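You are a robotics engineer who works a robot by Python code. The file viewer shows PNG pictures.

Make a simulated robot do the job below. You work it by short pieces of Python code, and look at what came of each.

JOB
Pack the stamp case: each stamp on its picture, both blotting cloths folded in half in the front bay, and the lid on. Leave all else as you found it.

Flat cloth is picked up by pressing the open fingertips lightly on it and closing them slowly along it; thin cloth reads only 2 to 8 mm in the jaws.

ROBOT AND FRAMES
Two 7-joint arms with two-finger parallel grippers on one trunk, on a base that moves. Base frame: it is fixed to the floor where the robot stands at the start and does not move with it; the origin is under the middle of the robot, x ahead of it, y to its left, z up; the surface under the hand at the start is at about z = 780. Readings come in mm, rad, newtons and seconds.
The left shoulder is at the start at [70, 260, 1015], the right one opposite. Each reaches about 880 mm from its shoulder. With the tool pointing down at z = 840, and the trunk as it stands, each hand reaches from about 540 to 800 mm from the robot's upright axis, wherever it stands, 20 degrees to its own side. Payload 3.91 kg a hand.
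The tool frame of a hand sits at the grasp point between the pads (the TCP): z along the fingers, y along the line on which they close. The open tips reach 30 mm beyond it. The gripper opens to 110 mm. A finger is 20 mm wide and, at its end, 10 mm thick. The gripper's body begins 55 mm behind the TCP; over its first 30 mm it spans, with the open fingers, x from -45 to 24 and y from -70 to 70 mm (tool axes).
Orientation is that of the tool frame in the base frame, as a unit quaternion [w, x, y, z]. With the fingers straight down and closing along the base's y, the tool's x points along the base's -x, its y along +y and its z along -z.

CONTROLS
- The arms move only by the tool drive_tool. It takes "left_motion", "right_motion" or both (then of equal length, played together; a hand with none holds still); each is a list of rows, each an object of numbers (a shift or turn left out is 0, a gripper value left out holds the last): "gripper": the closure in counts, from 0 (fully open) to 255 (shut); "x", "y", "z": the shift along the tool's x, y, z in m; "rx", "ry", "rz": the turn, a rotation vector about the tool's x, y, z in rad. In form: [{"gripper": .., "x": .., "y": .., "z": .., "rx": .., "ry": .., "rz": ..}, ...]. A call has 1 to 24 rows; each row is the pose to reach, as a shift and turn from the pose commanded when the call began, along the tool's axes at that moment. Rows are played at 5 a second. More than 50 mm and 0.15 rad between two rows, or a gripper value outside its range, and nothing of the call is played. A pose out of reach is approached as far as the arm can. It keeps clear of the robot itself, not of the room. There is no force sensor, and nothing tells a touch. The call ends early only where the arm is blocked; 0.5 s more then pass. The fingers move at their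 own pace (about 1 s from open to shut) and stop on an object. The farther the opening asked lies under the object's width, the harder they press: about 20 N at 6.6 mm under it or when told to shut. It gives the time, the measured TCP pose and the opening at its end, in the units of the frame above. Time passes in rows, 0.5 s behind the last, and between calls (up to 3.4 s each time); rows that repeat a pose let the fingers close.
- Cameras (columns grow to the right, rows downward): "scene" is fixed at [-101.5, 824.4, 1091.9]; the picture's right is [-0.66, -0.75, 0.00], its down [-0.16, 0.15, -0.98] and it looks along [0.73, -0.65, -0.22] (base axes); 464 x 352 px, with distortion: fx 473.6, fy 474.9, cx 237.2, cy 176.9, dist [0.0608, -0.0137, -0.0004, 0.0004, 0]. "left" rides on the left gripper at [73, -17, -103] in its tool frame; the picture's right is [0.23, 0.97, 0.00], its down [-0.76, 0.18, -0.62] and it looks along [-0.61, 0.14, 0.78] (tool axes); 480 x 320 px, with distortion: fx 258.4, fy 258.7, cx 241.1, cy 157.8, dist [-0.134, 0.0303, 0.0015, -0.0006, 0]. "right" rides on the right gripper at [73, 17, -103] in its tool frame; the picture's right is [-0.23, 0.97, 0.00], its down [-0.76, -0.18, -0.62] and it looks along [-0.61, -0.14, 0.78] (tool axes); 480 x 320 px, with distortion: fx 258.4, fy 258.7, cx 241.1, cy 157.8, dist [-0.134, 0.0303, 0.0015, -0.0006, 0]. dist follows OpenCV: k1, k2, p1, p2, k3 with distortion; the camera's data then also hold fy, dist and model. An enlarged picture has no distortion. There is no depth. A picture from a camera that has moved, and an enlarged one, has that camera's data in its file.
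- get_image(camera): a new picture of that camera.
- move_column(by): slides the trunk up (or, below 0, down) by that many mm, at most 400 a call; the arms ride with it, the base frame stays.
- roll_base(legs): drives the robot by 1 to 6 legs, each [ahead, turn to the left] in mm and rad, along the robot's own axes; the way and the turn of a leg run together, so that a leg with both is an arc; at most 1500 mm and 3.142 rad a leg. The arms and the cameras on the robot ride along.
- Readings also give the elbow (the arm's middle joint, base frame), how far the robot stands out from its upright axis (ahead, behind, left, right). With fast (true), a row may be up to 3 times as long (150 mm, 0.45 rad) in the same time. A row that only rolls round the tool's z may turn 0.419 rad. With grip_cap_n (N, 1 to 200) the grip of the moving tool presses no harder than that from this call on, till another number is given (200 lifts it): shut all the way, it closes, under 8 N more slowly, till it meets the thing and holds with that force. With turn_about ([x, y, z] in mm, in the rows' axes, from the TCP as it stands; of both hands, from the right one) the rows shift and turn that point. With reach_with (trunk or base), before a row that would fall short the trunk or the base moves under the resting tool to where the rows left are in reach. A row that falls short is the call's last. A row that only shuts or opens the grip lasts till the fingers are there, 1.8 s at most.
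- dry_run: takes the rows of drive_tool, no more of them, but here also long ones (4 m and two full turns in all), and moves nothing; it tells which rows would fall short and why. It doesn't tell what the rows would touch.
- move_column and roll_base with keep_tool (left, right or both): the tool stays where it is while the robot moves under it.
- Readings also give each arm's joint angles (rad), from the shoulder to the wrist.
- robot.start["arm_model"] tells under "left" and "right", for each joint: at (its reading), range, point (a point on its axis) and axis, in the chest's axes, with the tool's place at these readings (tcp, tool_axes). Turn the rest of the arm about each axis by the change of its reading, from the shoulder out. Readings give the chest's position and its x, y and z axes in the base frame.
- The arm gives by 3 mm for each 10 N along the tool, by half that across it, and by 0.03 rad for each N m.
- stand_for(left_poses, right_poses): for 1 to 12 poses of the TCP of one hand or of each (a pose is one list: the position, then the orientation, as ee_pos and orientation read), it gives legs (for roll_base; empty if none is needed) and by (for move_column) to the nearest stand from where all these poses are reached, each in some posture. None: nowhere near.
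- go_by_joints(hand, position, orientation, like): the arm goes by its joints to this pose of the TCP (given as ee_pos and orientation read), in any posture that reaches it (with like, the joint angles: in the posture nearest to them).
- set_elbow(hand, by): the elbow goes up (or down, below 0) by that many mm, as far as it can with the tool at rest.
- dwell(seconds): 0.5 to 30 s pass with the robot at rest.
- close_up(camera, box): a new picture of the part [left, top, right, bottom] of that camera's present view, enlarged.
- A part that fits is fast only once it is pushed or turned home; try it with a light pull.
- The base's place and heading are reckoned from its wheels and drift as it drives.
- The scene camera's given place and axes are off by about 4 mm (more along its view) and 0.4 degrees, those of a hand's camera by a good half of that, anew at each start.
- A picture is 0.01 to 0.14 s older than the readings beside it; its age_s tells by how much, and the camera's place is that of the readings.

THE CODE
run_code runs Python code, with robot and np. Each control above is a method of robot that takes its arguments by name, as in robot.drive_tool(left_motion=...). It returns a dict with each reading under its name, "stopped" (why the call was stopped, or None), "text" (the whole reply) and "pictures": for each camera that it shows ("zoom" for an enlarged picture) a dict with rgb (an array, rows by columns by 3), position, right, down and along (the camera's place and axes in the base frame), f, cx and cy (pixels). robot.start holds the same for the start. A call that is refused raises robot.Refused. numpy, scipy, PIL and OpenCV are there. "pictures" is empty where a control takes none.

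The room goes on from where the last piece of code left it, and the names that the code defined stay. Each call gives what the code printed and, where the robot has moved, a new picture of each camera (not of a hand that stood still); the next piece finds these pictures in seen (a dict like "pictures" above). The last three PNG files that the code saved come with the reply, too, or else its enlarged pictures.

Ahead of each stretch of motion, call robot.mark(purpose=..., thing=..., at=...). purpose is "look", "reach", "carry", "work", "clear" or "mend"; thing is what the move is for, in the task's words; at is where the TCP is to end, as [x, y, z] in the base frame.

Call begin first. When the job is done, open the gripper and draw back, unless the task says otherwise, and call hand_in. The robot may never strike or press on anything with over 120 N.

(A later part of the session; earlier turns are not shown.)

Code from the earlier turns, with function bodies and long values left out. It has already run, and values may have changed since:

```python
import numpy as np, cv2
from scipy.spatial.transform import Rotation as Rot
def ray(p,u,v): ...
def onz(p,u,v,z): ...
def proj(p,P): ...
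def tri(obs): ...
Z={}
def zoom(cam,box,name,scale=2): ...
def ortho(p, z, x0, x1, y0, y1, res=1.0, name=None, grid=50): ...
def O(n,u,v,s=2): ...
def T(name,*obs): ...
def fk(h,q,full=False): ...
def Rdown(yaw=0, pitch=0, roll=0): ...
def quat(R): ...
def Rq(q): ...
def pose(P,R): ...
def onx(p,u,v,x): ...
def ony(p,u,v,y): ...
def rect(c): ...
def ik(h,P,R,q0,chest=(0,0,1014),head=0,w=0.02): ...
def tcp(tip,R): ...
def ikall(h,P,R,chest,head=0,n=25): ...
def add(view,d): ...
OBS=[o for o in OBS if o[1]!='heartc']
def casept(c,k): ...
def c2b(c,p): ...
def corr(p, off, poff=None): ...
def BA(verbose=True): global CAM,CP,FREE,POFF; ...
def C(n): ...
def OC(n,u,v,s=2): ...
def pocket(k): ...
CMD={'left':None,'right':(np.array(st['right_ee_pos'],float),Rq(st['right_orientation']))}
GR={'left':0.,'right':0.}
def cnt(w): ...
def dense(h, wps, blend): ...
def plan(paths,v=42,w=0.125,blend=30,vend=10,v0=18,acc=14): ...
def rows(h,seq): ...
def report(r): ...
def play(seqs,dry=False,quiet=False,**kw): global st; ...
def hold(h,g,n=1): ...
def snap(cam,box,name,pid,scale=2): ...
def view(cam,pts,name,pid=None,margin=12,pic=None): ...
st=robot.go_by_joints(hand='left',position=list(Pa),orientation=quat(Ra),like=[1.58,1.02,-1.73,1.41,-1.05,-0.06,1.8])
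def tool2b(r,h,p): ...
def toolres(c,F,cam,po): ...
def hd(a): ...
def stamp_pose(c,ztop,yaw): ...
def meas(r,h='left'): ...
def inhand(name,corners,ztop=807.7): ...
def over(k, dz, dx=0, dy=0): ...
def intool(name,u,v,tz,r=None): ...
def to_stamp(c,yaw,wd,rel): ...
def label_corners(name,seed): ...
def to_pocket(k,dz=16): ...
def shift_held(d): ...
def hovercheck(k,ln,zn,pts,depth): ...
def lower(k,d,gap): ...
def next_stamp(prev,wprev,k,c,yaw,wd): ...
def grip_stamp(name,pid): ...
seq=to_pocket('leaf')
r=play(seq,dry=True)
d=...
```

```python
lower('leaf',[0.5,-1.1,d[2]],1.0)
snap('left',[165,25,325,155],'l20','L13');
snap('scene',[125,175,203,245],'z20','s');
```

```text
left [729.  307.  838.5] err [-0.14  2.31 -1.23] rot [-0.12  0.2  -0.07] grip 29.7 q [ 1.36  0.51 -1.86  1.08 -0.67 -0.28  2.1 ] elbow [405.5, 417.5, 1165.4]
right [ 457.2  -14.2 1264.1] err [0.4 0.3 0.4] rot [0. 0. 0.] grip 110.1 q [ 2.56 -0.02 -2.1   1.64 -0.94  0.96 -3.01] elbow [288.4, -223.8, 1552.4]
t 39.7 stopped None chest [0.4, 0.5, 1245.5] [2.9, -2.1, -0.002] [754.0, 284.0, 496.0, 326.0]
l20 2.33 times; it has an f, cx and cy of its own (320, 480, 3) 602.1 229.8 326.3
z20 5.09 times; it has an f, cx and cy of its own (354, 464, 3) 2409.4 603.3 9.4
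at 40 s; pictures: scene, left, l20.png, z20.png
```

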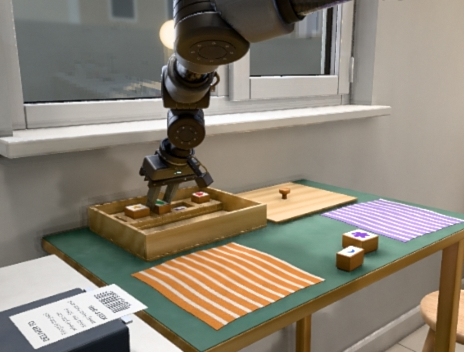

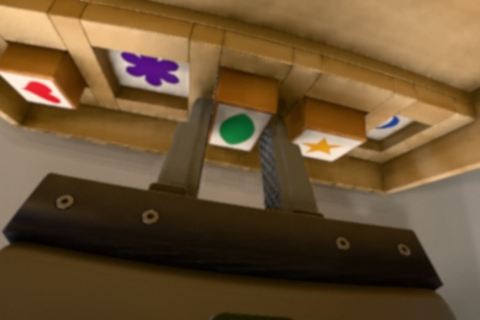

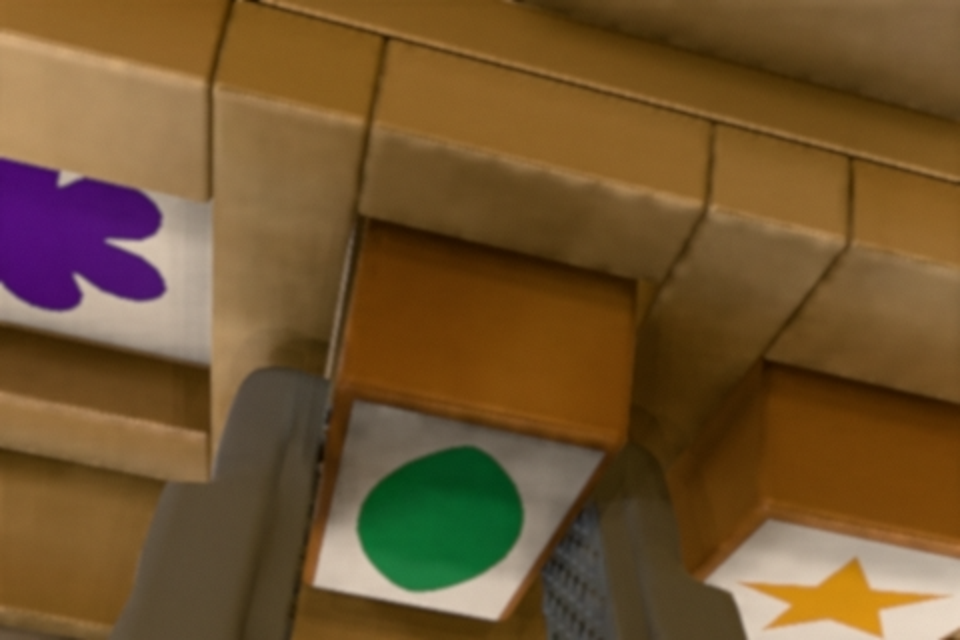

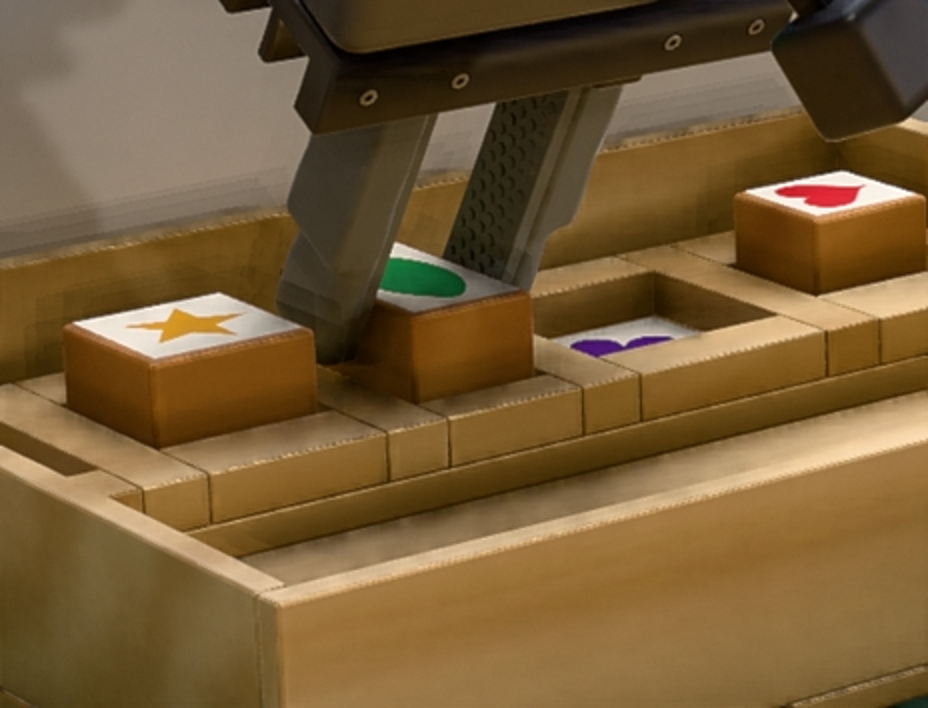

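```python
next_stamp('leaf',29.7,'moon',[323.2,200.8],-83.8,25)
grip_stamp('l21','L14')
snap('scene',[125,175,203,245],'z21','s');
```

```text
19 rows; every row is in reach
left [321.7 214.2 820.3] err [-0.16  1.07 -1.34] rot [-0.08  0.16  0.25] grip 43.4 q [ 1.18  1.01 -2.    2.23 -0.48 -0.34  0.95] elbow [273.3, 567.0, 1150.3]
right [ 457.1  -14.2 1264.2] err [0.3 0.3 0.5] rot [0. 0. 0.] grip 110.1 q [ 2.56 -0.02 -2.09  1.64 -0.94  0.95 -3.  ] elbow [290.4, -225.9, 1556.1]
t 44.4 stopped None chest [-0.6, 1.4, 1247.2] [2.9, -2.1, -0.002] [504.0, 284.0, 640.0, 326.0]
left [321.5 214.  820.4] err [-0.36  0.87 -1.24] rot [-0.08  0.16  0.25] grip 25.5 q [ 1.18  1.01 -2.    2.23 -0.48 -0.34  0.95] elbow [273.3, 567.0, 1150.3]
right [ 457.   -14.3 1264.2] err [0.2 0.2 0.5] rot [0. 0. 0.] grip 110.1 q [ 2.56 -0.02 -2.09  1.64 -0.94  0.95 -3.  ] elbow [290.4, -225.9, 1556.1]
t 46.2 stopped None chest [-0.7, 1.2, 1247.2] [2.9, -2.1, -0.002] [504.0, 284.0, 640.0, 326.0]
l21 2.58 times; it has an f, cx and cy of its own (320, 480, 3) 667.1 229.0 275.1
[[532.0, 448.0], [490.0, 524.0], [312.0, 492.0], [376.0, 342.0]]
(array([325.44, 196.43]), np.float64(32.5), np.float64(-85.0), np.float64(22.2), np.float64(166.0))
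in tool [-8.44  1.98 20.26] hand yaw -83.55229470272818 tip depth 12.724720907975438
z21 5.09 times; it has an f, cx and cy of its own (354, 464, 3) 2409.4 603.3 9.4
at 46 s; pictures: scene, left, l21.png, z21.png
```

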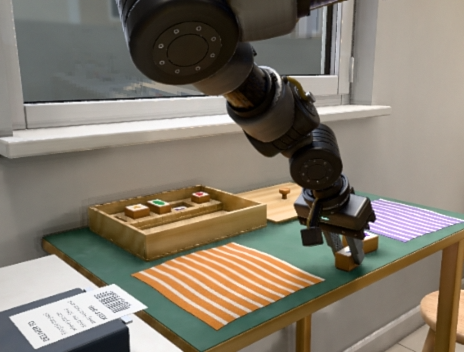

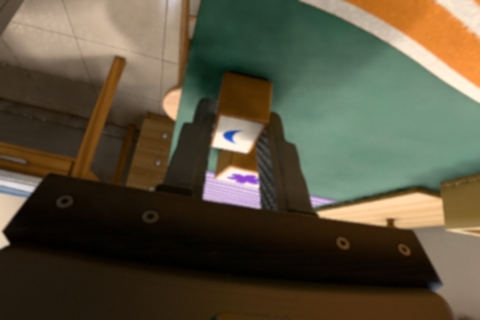

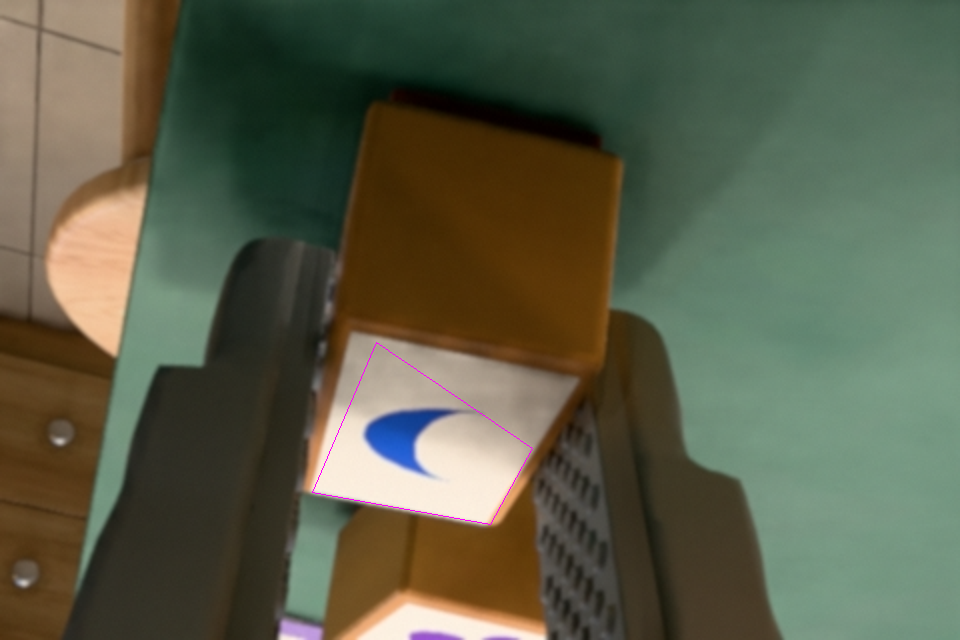

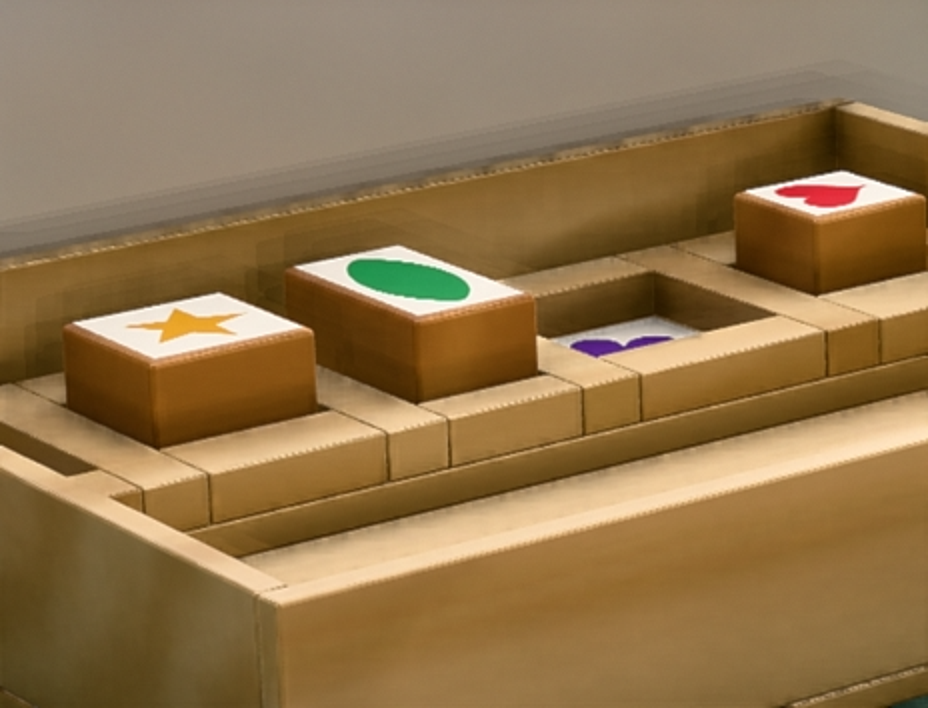

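```python
S4=dict(seen)
inhand('l21',[(351,332),(579,377),(491,525),(311,492)])
shift_held(-1.0)
seq=to_pocket('moon',17);r=play(seq,dry=True);assert 'every row' in r['text']
robot.mark(purpose='carry',thing='moon stamp',at=list(over('moon',3)[0]))
play(seq)
snap('left',[165,30,325,160],'l22','L15');
snap('scene',[85,180,163,250],'z22','s');
```

```text
(array([324.29, 200.97]), np.float64(22.2), np.float64(7.7), np.float64(41.9), np.float64(-83.1))
in tool [-4.5   1.34 17.8 ] hand yaw -83.55229470272818 tip depth 12.724720907975438
18 rows; every row is in reach
left [729.8 405.1 849.5] err [ 1.01 -0.75 -1.61] rot [-0.2  -0.05 -0.24] grip 25.5 q [ 1.37  0.65 -1.86  1.01 -0.62 -0.14  1.95] elbow [378.5, 464.1, 1172.7]
right [ 457.3  -14.1 1264. ] err [0.5 0.4 0.3] rot [0. 0. 0.] grip 110.1 q [ 2.57 -0.02 -2.1   1.63 -0.94  0.96 -3.01] elbow [289.0, -225.0, 1551.6]
t 50.2 stopped None chest [-0.5, 1.2, 1244.9] [2.9, -2.1, -0.002] [754.0, 284.0, 538.0, 326.0]
l22 2.34 times; it has an f, cx and cy of its own (320, 480, 3) 605.0 229.8 314.8
z22 5.09 times; it has an f, cx and cy of its own (354, 464, 3) 2412.2 805.7 -15.9
at 50 s; pictures: scene, left, l22.png, z22.png
```

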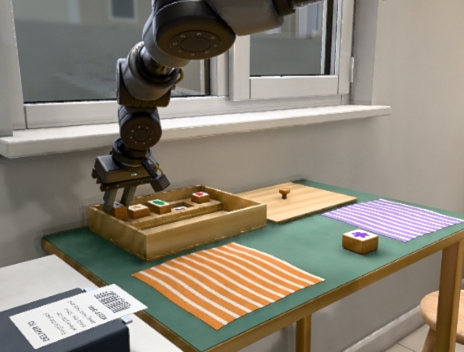

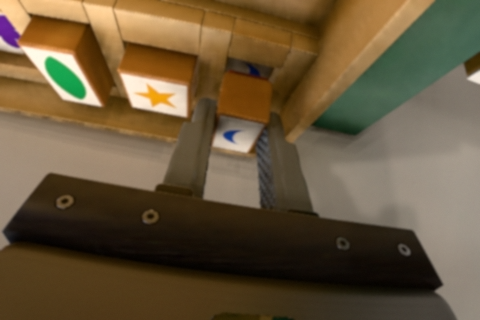

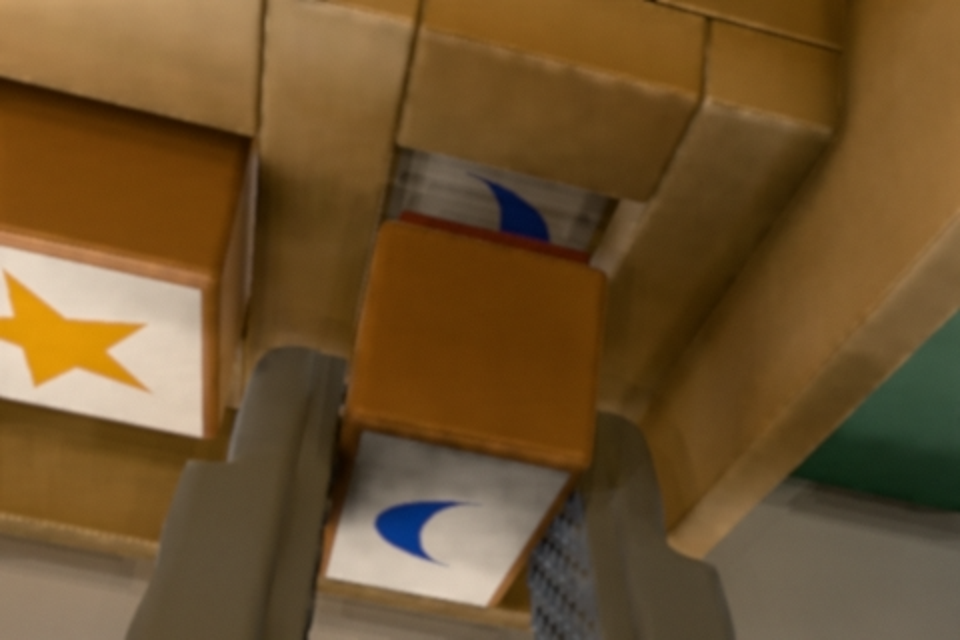

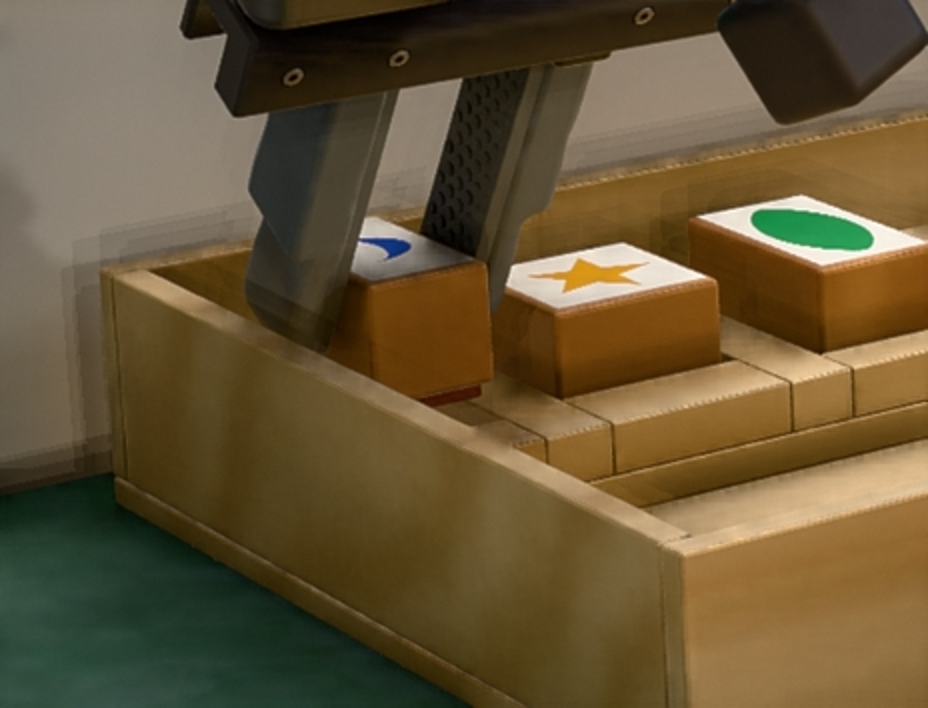

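```python
add('l22',{'s8':(418,24),'s9':(702,97),'n8':(396,145),'n9':(647,203),'n7':(257,138),'BLt':(700,559)})
add('z22',{'s8':(546,438),'s7':(611,423),'s6':(790,382),'s5':(852,367),'n8':(498,417),'FLt':(686,555)})
BA(False);print(POFF['L15'])
d=hovercheck('moon','l22','z22',[((586,464),(368,283)),((345,415),(487,261)),((607,270),(375,406)),((382,220),(494,381))],45.3)
print(CMD['left'][0],Z['l22']['position'])
print('wall inner at block top',onz(*OC('l22',833,131),803.7),'rim inner far',onz(*OC('l22',667,537),828.6))
```

```text
[-1.   -0.45 -0.32  0.05 -0.02 -0.13]
L top [720.6  417.09 835.55] [0.2 0.2]
R top [720.85 391.71 835.23] [0. 0.]
L bot [720.63 417.22 811.01] [0.1 0.1]
R bot [720.72 391.8  810.87] [0.1 0.1]
pocket near [716.97 391.9  803.84] [717.09 420.04 803.84] centre [741.04 405.87 803.84] depth 48.03600953166879
stamp centre [742.93 404.42 810.94] top-bot [ 0.05 -0.11 24.45] yaw 0.37849232055815457
to seat [ -1.88   1.45 -14.3 ]
[728.79 405.85 851.11] [613.5 389.3 897.6]
wall inner at block top [701.18 434.05 803.7 ] rim inner far [747.06 434.94 828.6 ]
at 50 s; pictures: none, as the robot has not moved
```

```python
OBS=[o for o in OBS if not(o[0]=='l22' and o[1]=='BLt')];BA(False)
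d=hovercheck('moon','l22','z22',[((586,464),(368,283)),((345,415),(487,261)),((607,270),(375,406)),((382,220),(494,381))],45.3)
lower('moon',[d[0],d[1]-0.2,d[2]],3.0)
snap('left',[165,30,325,160],'l23','L16');
snap('scene',[85,180,163,250],'z23','s');
```

```text
L top [720.44 417.12 835.51] [0.4 0.4]
R top [720.48 391.86 835.3 ] [0.1 0.1]
L bot [720.49 417.25 811.01] [0.1 0.1]
R bot [720.47 391.92 810.95] [0.1 0.1]
pocket near [716.91 391.94 803.85] [717.04 420.03 803.85] centre [741.03 405.87 803.85] depth 48.1139300135727
stamp centre [742.73 404.48 810.98] top-bot [-0.02 -0.1  24.42] yaw 0.014948468692861594
to seat [ -1.7    1.39 -14.33]
left [726.4 406.4 841.3] err [-0.69 -0.64  1.52] rot [-0.05 -0.41  0.05] grip 25.7 q [ 1.35  0.65 -1.85  1.   -0.6  -0.14  1.94] elbow [379.7, 463.1, 1164.4]
right [ 457.1  -14.5 1264.1] err [0.3 0.  0.4] rot [0. 0. 0.] grip 110.1 q [ 2.57 -0.02 -2.1   1.63 -0.94  0.96 -3.01] elbow [289.0, -225.0, 1551.6]
t 51.7 stopped None chest [-0.7, 0.9, 1244.9] [2.9, -2.1, -0.002] [752.0, 284.0, 537.0, 327.0]
l23 2.34 times; it has an f, cx and cy of its own (320, 480, 3) 605.0 229.8 314.8
z23 5.09 times; it has an f, cx and cy of its own (354, 464, 3) 2412.2 805.7 -15.9
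at 52 s; pictures: scene, left, l23.png, z23.png
```

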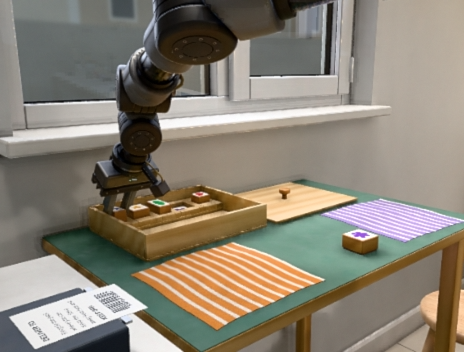

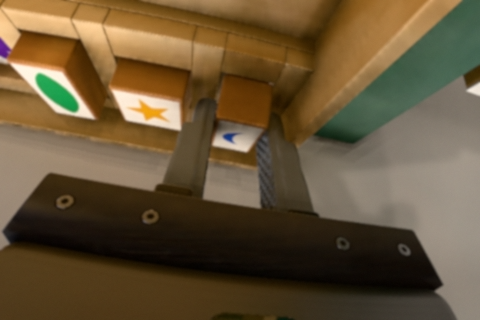

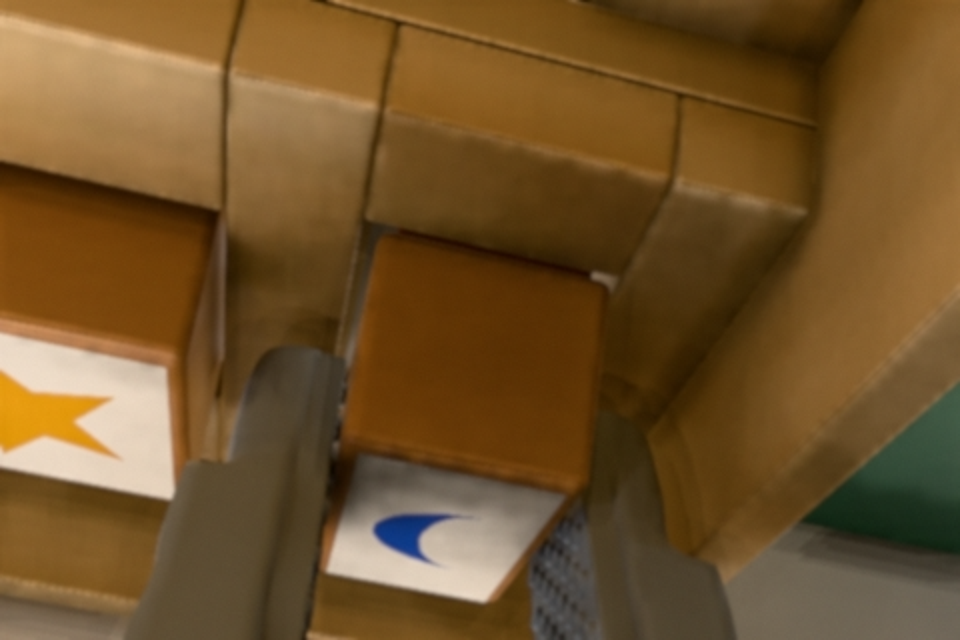

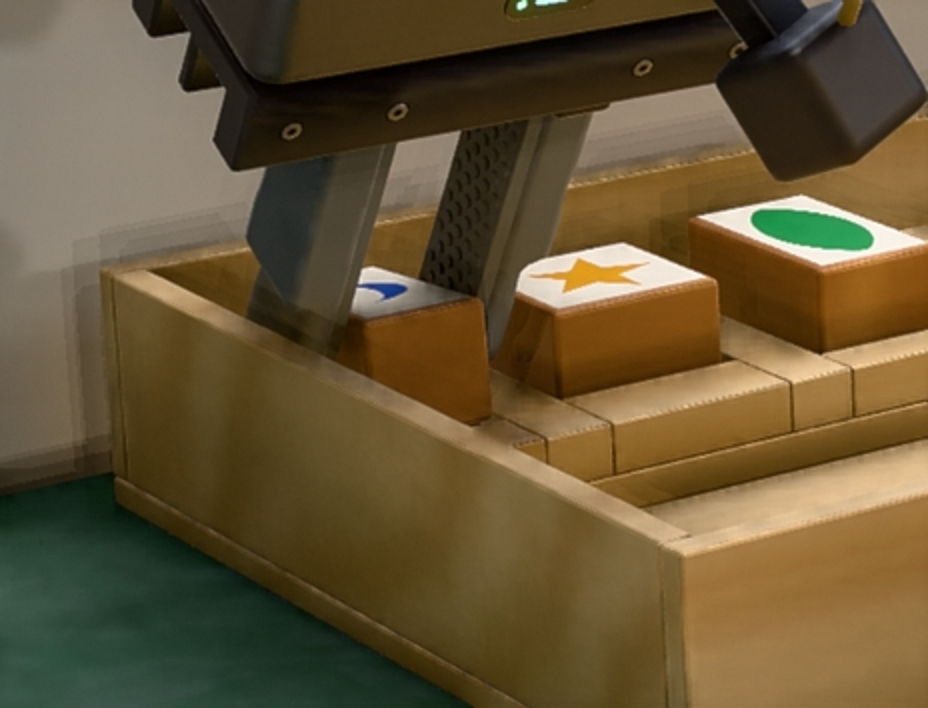

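```python
add('l23',{'s7':(229,68),'s8':(383,108),'s9':(674,177),'n8':(364,219),'n9':(619,279),'n7':(224,212)})
add('z23',{'s8':(546,438),'s7':(611,423),'s6':(790,382),'s5':(852,367)})
BA(False);print(POFF['L16'])
d=hovercheck('moon','l23','z23',[((584,488),(366,320)),((341,438),(485,299)),((607,286),(371,441)),((378,230),(492,416))],45.3)
P,R=meas(st)
for nm,cs in (('l22',[(362,431),(568,471),(488,605),(326,577)]),('l23',[(358,453),(566,494),(486,601),(327,571)])):
    p=C(nm);K=np.array([[p['f'],0,p['cx']],[0,p['f'],p['cy']],[0,0,1]])
    obj=np.array([[-21,-11.1,0],[-21,11.1,0],[21,11.1,0],[21,-11.1,0]],float)
    ok,rv,tv=cv2.solvePnP(obj,(np.array(cs,float)+.5)/2-.5,K,None,flags=cv2.SOLVEPNP_IPPE)
    Rm=np.array([p['right'],p['down'],p['along']]).T
    print(nm,Rm@tv[:,0]+p['position'],Rot.from_matrix(Rm@cv2.Rodrigues(rv)[0]).as_euler('xyz',degrees=True))
snap('left',[205,60,295,120],'l24','L16');
```

```text
[-0.16 -0.13 -0.61  0.    0.04 -0.01]
L top [718.79 418.94 829.13] [0.1 0.1]
R top [719.28 393.55 828.5 ] [0.2 0.2]
L bot [718.63 419.27 804.66] [0.4 0.4]
R bot [718.09 393.67 804.48] [0.3 0.3]
pocket near [716.96 391.91 803.94] [717.09 420.07 803.94] centre [741.05 405.88 803.94] depth 48.03311815734058
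stamp centre [740.61 406.37 804.57] top-bot [ 0.67 -0.22 24.25] yaw -0.06072852530698353
to seat [ 0.44 -0.49 -7.83]
l22 [743.93 404.86 835.23] [-0.81  0.03  0.04]
l23 [742.7  406.6  827.07] [-0.29  4.27 -0.26]
l24 5.12 times; it has an f, cx and cy of its own (320, 480, 3) 1322.0 192.5 513.7
at 52 s; pictures: l24.png
```

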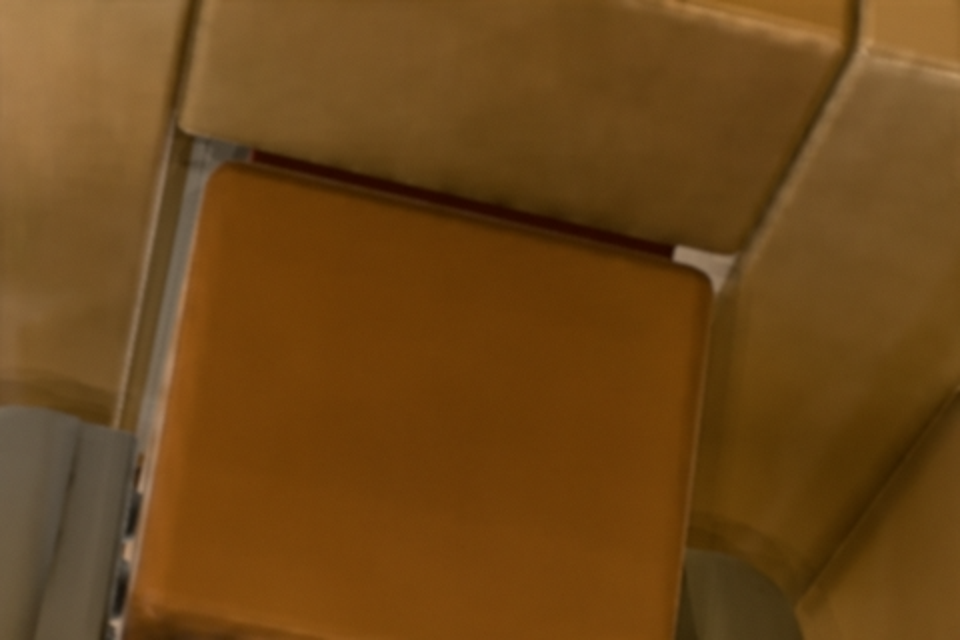

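```python
P0,R0=CMD['left']
robot.mark(purpose='mend',thing='moon stamp',at=list(P0+[1.3,-.3,-1.8]))
play({'left':[(P0+[0.5,-.2,2.2],R0,255),(P0+[1.3,-.3,2.2],R0,255),(P0+[1.3,-.3,1.0],R0,255),(P0+[1.3,-.3,-0.5],R0,255),(P0+[1.3,-.3,-1.8],R0,255)]})
snap('left',[165,30,325,160],'l25','L17');
snap('scene',[85,180,163,250],'z25','s');
```

```text
left [727.3 406.6 838.4] err [-1.09 -0.14  0.42] rot [-0.05 -0.27  0.05] grip 25.7 q [ 1.35  0.64 -1.85  0.99 -0.6  -0.14  1.94] elbow [379.7, 463.5, 1162.8]
right [ 456.6  -14.4 1264.4] err [-0.2  0.1  0.7] rot [0. 0. 0.] grip 110.1 q [ 2.57 -0.02 -2.1   1.63 -0.94  0.96 -3.01] elbow [289.0, -225.0, 1551.6]
t 53.0 stopped None chest [0.3, 0.3, 1244.3] [2.9, -2.1, -0.002] [753.0, 284.0, 535.0, 326.0]
l25 2.34 times; it has an f, cx and cy of its own (320, 480, 3) 605.0 229.8 314.8
z25 5.09 times; it has an f, cx and cy of its own (354, 464, 3) 2412.2 805.7 -15.9
at 53 s; pictures: scene, l25.png, z25.png
```

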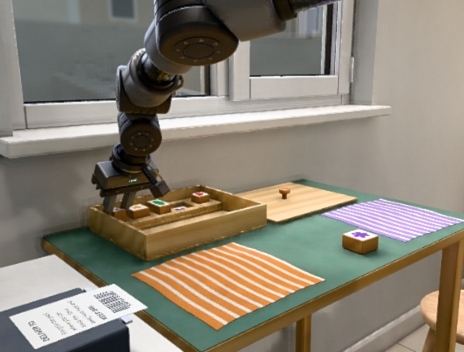

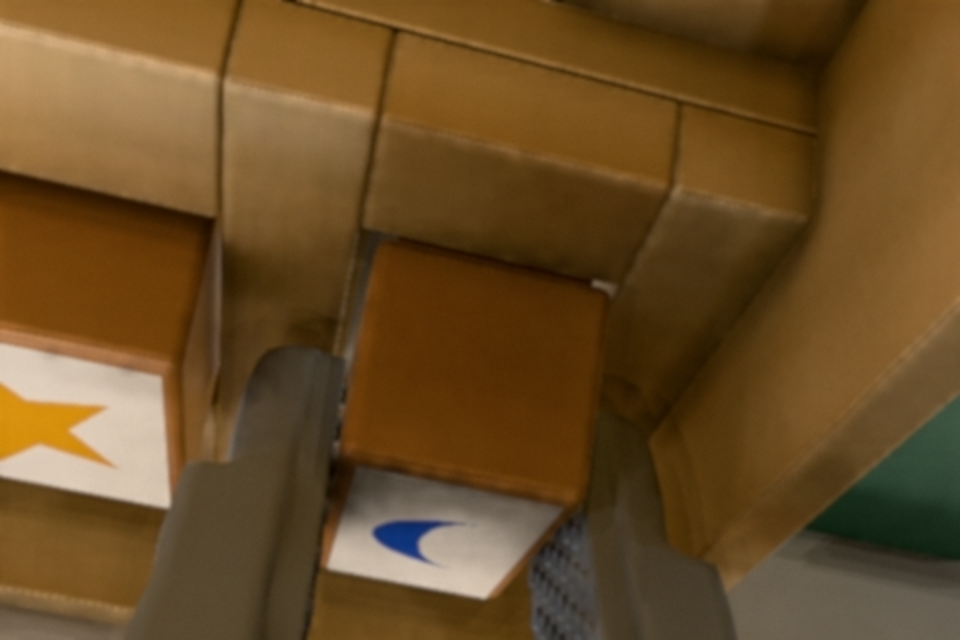

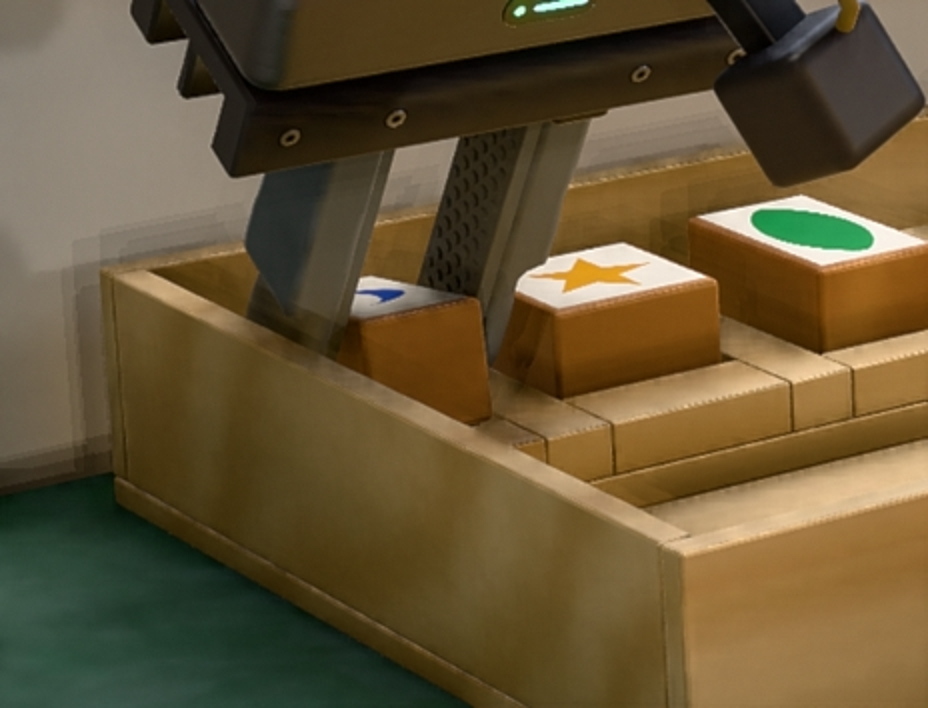

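```python
add('l25',{'s7':(226,76),'s8':(381,115),'s9':(674,185),'n8':(361,227),'n9':(617,286),'n7':(219,219)})
BA(False);print(POFF['L17'])
d=hovercheck('moon','l25','z25',[((581,500),(361,320)),((339,450),(480,298)),((606,294),(371,441)),((379,238),(492,416))],45.3)
for nm,cs in (('l25',[(356,466),(563,506),(485,599),(327,568)]),):
    p=C(nm);K=np.array([[p['f'],0,p['cx']],[0,p['f'],p['cy']],[0,0,1]])
    obj=np.array([[-21,-11.1,0],[-21,11.1,0],[21,11.1,0],[21,-11.1,0]],float)
    ok,rv,tv=cv2.solvePnP(obj,(np.array(cs,float)+.5)/2-.5,K,None,flags=cv2.SOLVEPNP_IPPE)
    Rm=np.array([p['right'],p['down'],p['along']]).T
    print(nm,Rm@tv[:,0]+p['position'],Rot.from_matrix(Rm@cv2.Rodrigues(rv)[0]).as_euler('xyz',degrees=True))
snap('scene',[108,200,142,226],'z26','s');
snap('left',[205,60,295,120],'l26','L17');
```

```text
[-0.05 -0.69  0.11  0.    0.01 -0.02]
L top [720.34 419.24 828.69] [0.2 0.2]
R top [720.58 393.88 828.25] [0. 0.]
L bot [718.61 419.36 804.65] [0.4 0.4]
R bot [717.51 394.13 804.73] [0.2 0.2]
pocket near [716.99 391.98 803.92] [717.12 420.16 803.92] centre [741.05 405.96 803.92] depth 47.98950813016302
stamp centre [740.31 406.64 804.69] top-bot [ 2.4  -0.18 23.78] yaw -0.9779257957850459
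to seat [ 0.74 -0.69 -7.97]
l25 [744.22 406.9  825.66] [-0.09  6.64 -0.19]
z26 13.72 times; it has an f, cx and cy of its own (354, 464, 3) 6498.5 1766.0 -315.4
l26 5.12 times; it has an f, cx and cy of its own (320, 480, 3) 1322.0 192.5 513.7
at 53 s; pictures: z26.png, l26.png
```

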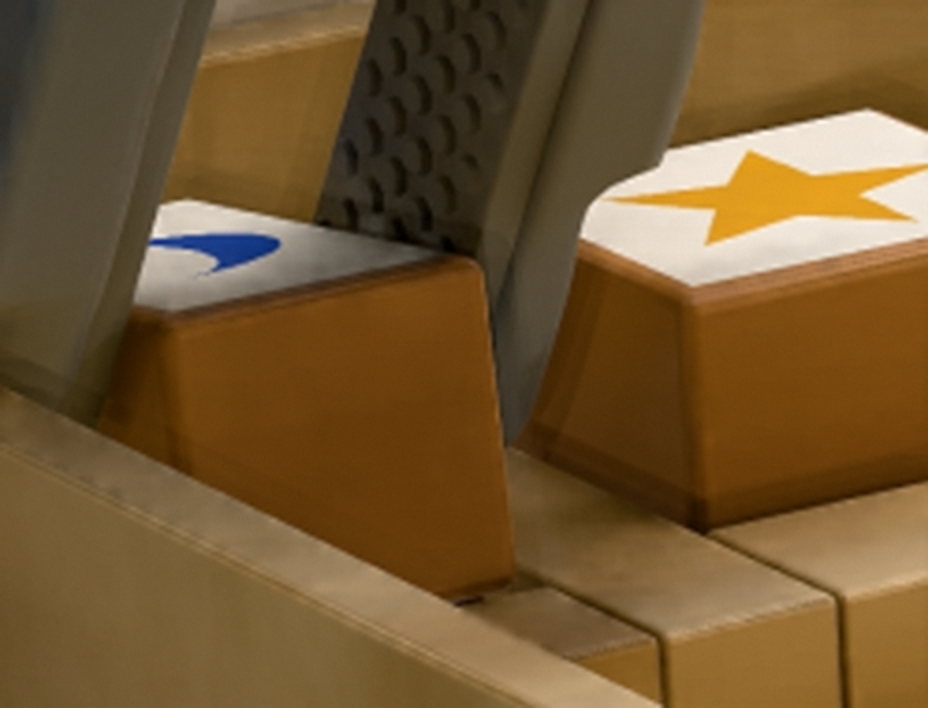

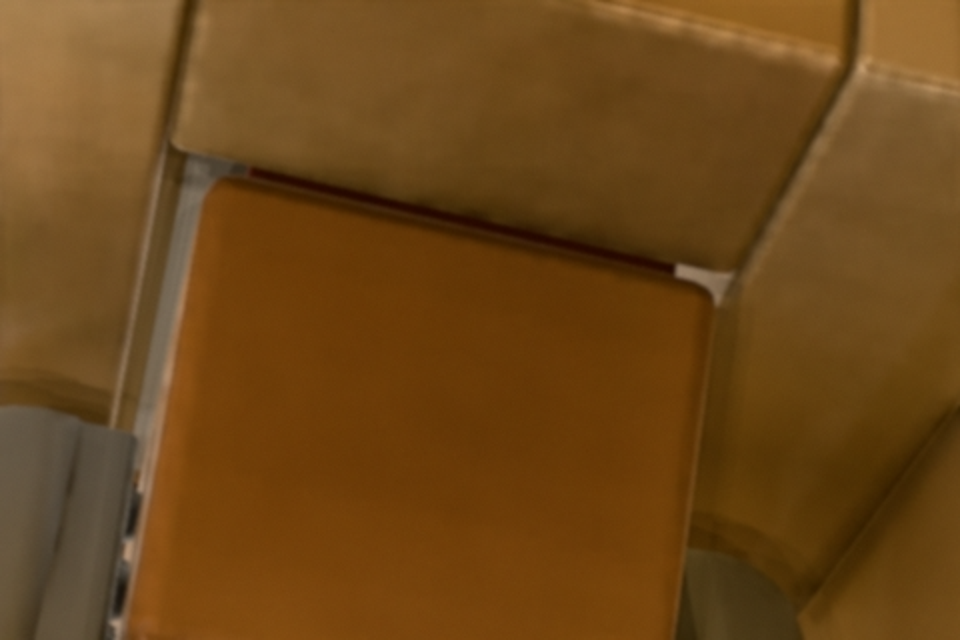

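```python
P0,R0=CMD['left']
robot.mark(purpose='mend',thing='moon stamp',at=list(P0+[1.1,-.3,-1.5]))
play({'left':[(P0+[0.3,-.2,3],R0,255),(P0+[1.1,-.3,4.5],R0,255),(P0+[1.1,-.3,3.5],R0,255),(P0+[1.1,-.3,1.5],R0,255),(P0+[1.1,-.3,-1.5],R0,255)]})
snap('left',[165,30,325,160],'l27','L18');
snap('scene',[85,180,163,250],'z27','s');
```

```text
left [730.9 406.8 835.5] err [ 1.41  0.36 -0.98] rot [-0.05 -0.27  0.05] grip 25.9 q [ 1.34  0.63 -1.85  0.97 -0.6  -0.13  1.93] elbow [384.0, 461.4, 1162.0]
right [ 457.2  -14.4 1264.2] err [0.4 0.1 0.5] rot [0. 0. 0.] grip 110.1 q [ 2.57 -0.02 -2.1   1.63 -0.94  0.96 -3.01] elbow [289.0, -225.0, 1551.6]
t 54.5 stopped None chest [2.6, 0.6, 1244.6] [2.9, -2.1, -0.002] [755.0, 284.0, 532.0, 326.0]
l27 2.34 times; it has an f, cx and cy of its own (320, 480, 3) 605.0 229.8 314.8
z27 5.09 times; it has an f, cx and cy of its own (354, 464, 3) 2412.2 805.7 -15.9
at 54 s; pictures: scene, l27.png, z27.png
```

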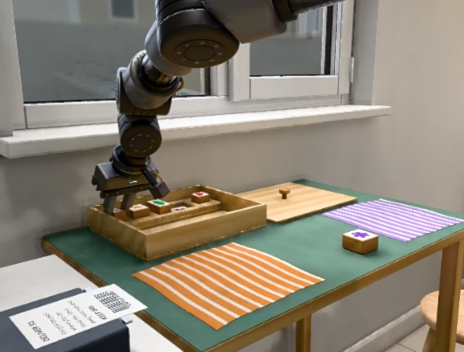

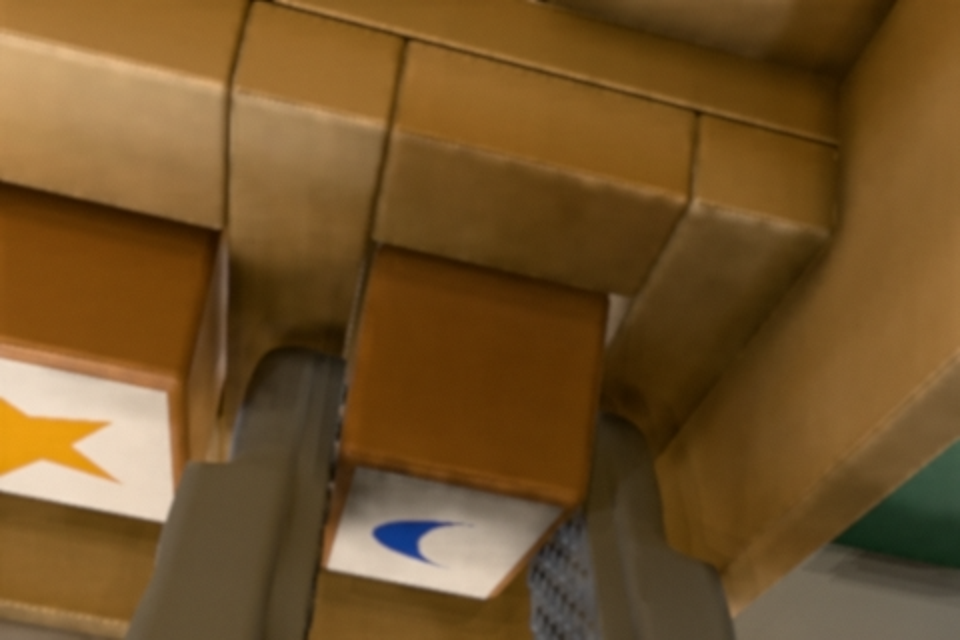

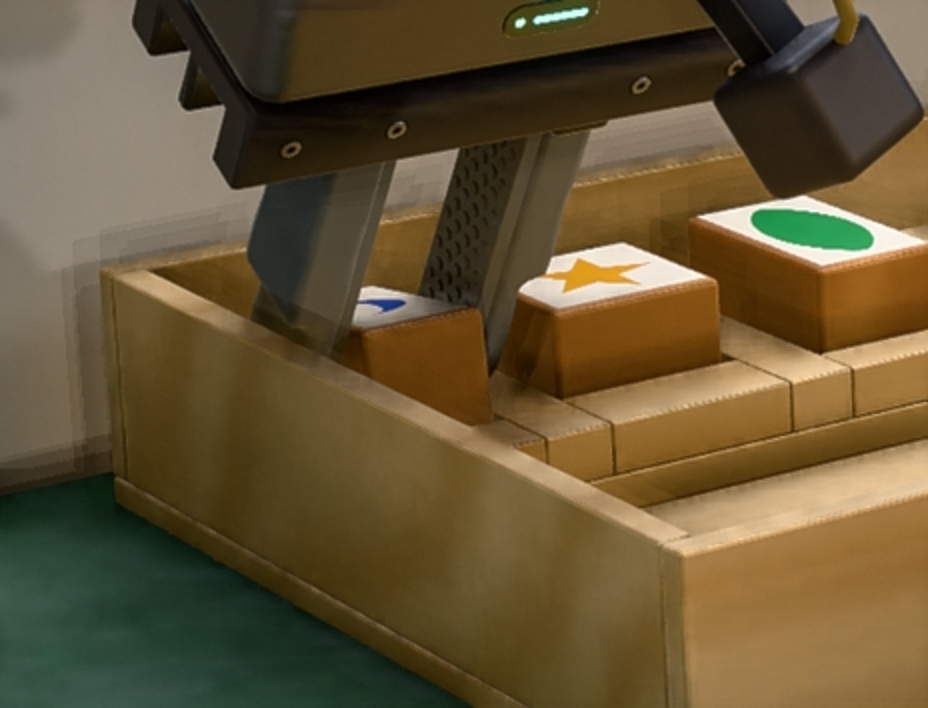

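```python
next_stamp('moon',24.7,'flower',[358.5,121.0],-2.6,45)
snap('scene',[85,180,163,250],'z28','s');
```

```text
17 rows; left hand would fall short: row 10, 11, 12, 13, 14, 15, 16, 17 (row 10: joint 7 at its end (1 is at the shoulder); short by 39.0 mm and 0.0 rad; another posture of the arm reaches the last pose; with reach_with the robot looks for a place from which the rows are in reach)
Traceback (most recent call last):
  File "code48", line 2, in <module>
    next_stamp('moon',24.7,'flower',[358.5,121.0],-2.6,45)
    ~~~~~~~~~~^^^^^^^^^^^^^^^^^^^^^^^^^^^^^^^^^^^^^^^^^^^^
  File "code36", line 6, in next_stamp
    r=play(seq,dry=True);assert 'every row' in r['text']
                                ^^^^^^^^^^^^^^^^^^^^^^^^
AssertionError
at 54 s; pictures: scene
```

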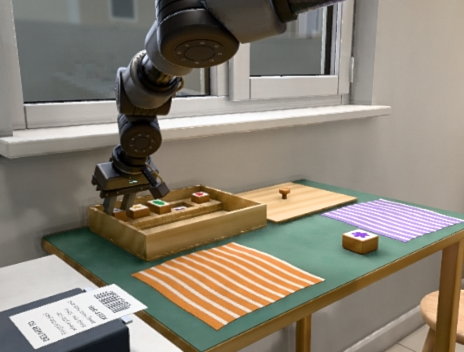

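```python
next_stamp('moon',24.7,'flower',[358.8,121.0],-92.6,45)
grip_stamp('l28','L19')
snap('scene',[85,180,163,250],'z28','s');
```

```text
20 rows; every row is in reach
left [359.  133.5 821.2] err [-0.36  0.12 -0.44] rot [ 0.13 -0.18  0.21] grip 62.8 q [ 1.26  0.72 -1.99  2.11 -0.57 -0.29  1.05] elbow [356.4, 491.3, 1138.7]
right [ 456.   -14.1 1264. ] err [-0.8  0.4  0.3] rot [0. 0. 0.] grip 110.1 q [ 2.56 -0.02 -2.09  1.64 -0.94  0.96 -3.01] elbow [289.0, -225.0, 1551.6]
t 59.5 stopped None chest [1.3, 0.1, 1245.5] [2.9, -2.1, -0.002] [504.0, 284.0, 567.0, 326.0]
left [359.1 133.  821.6] err [-0.26 -0.38 -0.04] rot [-0.03 -0.07  0.01] grip 45.9 q [ 1.26  0.72 -1.99  2.12 -0.57 -0.29  1.06] elbow [356.4, 491.3, 1138.7]
right [ 456.2  -14.4 1264. ] err [-0.6  0.1  0.3] rot [0. 0. 0.] grip 110.1 q [ 2.56 -0.02 -2.1   1.63 -0.94  0.96 -3.01] elbow [289.0, -225.0, 1551.6]
t 61.4 stopped None chest [1.5, -0.2, 1245.5] [2.9, -2.1, -0.002] [504.0, 284.0, 566.0, 326.0]
l28 2.58 times; it has an f, cx and cy of its own (320, 480, 3) 667.1 229.0 275.1
[[672.0, 406.0], [640.0, 638.0], [164.0, 638.0], [246.0, 314.0]]
(array([362.52,  92.47]), np.float64(96.9), np.float64(-88.8), np.float64(60.5), np.float64(-160.1))
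in tool [-26.82   5.23  33.18] hand yaw -92.59345638737588 tip depth 11.535093694718967
z28 5.09 times; it has an f, cx and cy of its own (354, 464, 3) 2412.2 805.7 -15.9
at 61 s; pictures: scene, left, l28.png, z28.png
```

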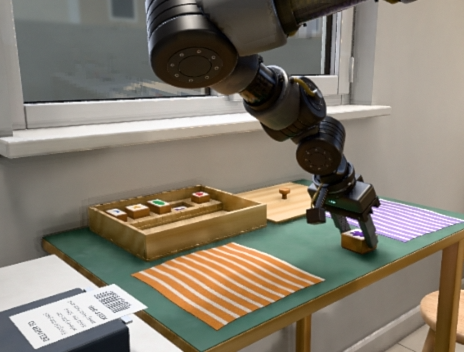

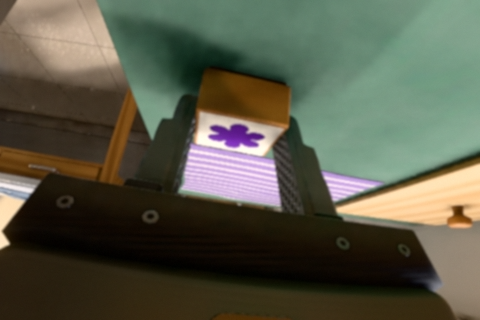

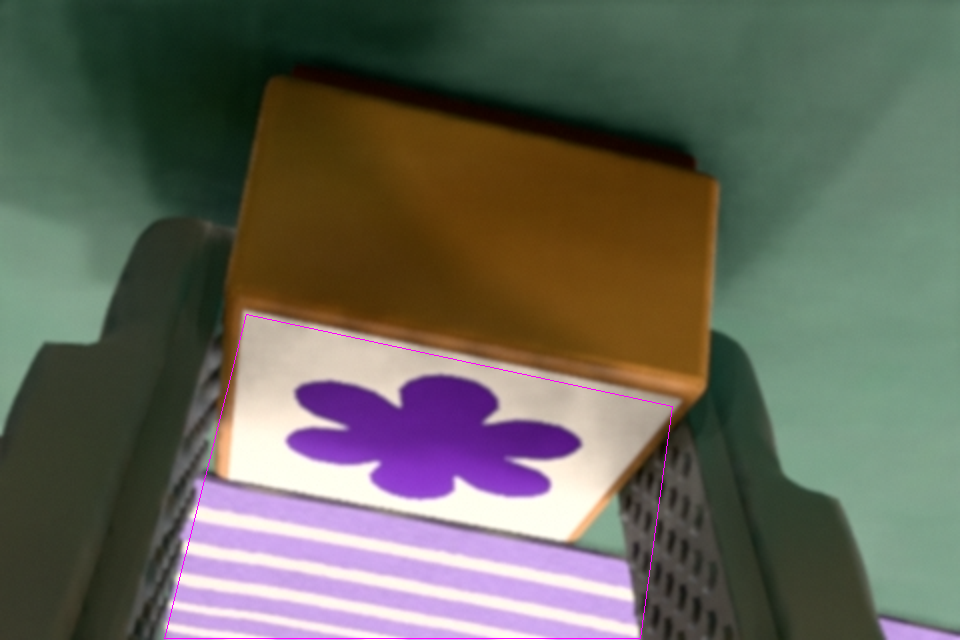

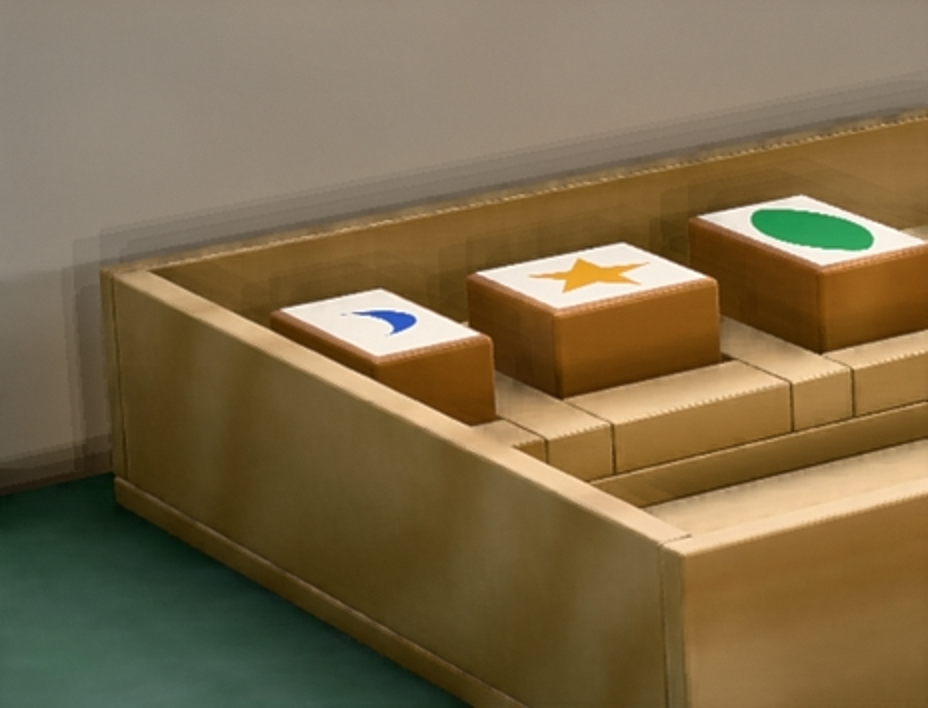

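```python
inhand('l28',[(245,310),(681,399),(568,540),(228,476)])
shift_held(-0.7)
seq=to_pocket('flower',17);r=play(seq,dry=True);assert 'every row' in r['text']
robot.mark(purpose='carry',thing='flower stamp',at=list(over('flower',2)[0]))
play(seq)
snap('left',[160,30,330,160],'l29','L20');
snap('scene',[142,170,220,240],'z29','s');
```

```text
(array([360.74, 121.83]), np.float64(41.6), np.float64(-2.5), np.float64(40.8), np.float64(-92.4))
in tool [-2.02  2.12 17.66] hand yaw -92.59345638737588 tip depth 11.535093694718967
20 rows; every row is in reach
left [729.6 249.2 853. ] err [-0.36 -1.9   0.47] rot [-0.16  0.2  -0.02] grip 45.9 q [ 1.4   0.42 -1.85  1.11 -0.74 -0.34  2.21] elbow [420.6, 386.6, 1171.4]
right [ 456.2  -14.  1264. ] err [-0.6  0.5  0.3] rot [0. 0. 0.] grip 110.1 q [ 2.57 -0.02 -2.1   1.63 -0.94  0.96 -3.01] elbow [289.3, -227.2, 1551.7]
t 65.9 stopped None chest [1.0, 0.0, 1242.9] [2.9, -2.1, -0.002] [754.0, 284.0, 468.0, 326.0]
l29 2.34 times; it has an f, cx and cy of its own (320, 480, 3) 604.2 229.8 314.8
z29 5.08 times; it has an f, cx and cy of its own (354, 464, 3) 2406.6 517.0 34.7
at 66 s; pictures: scene, left, l29.png, z29.png
```

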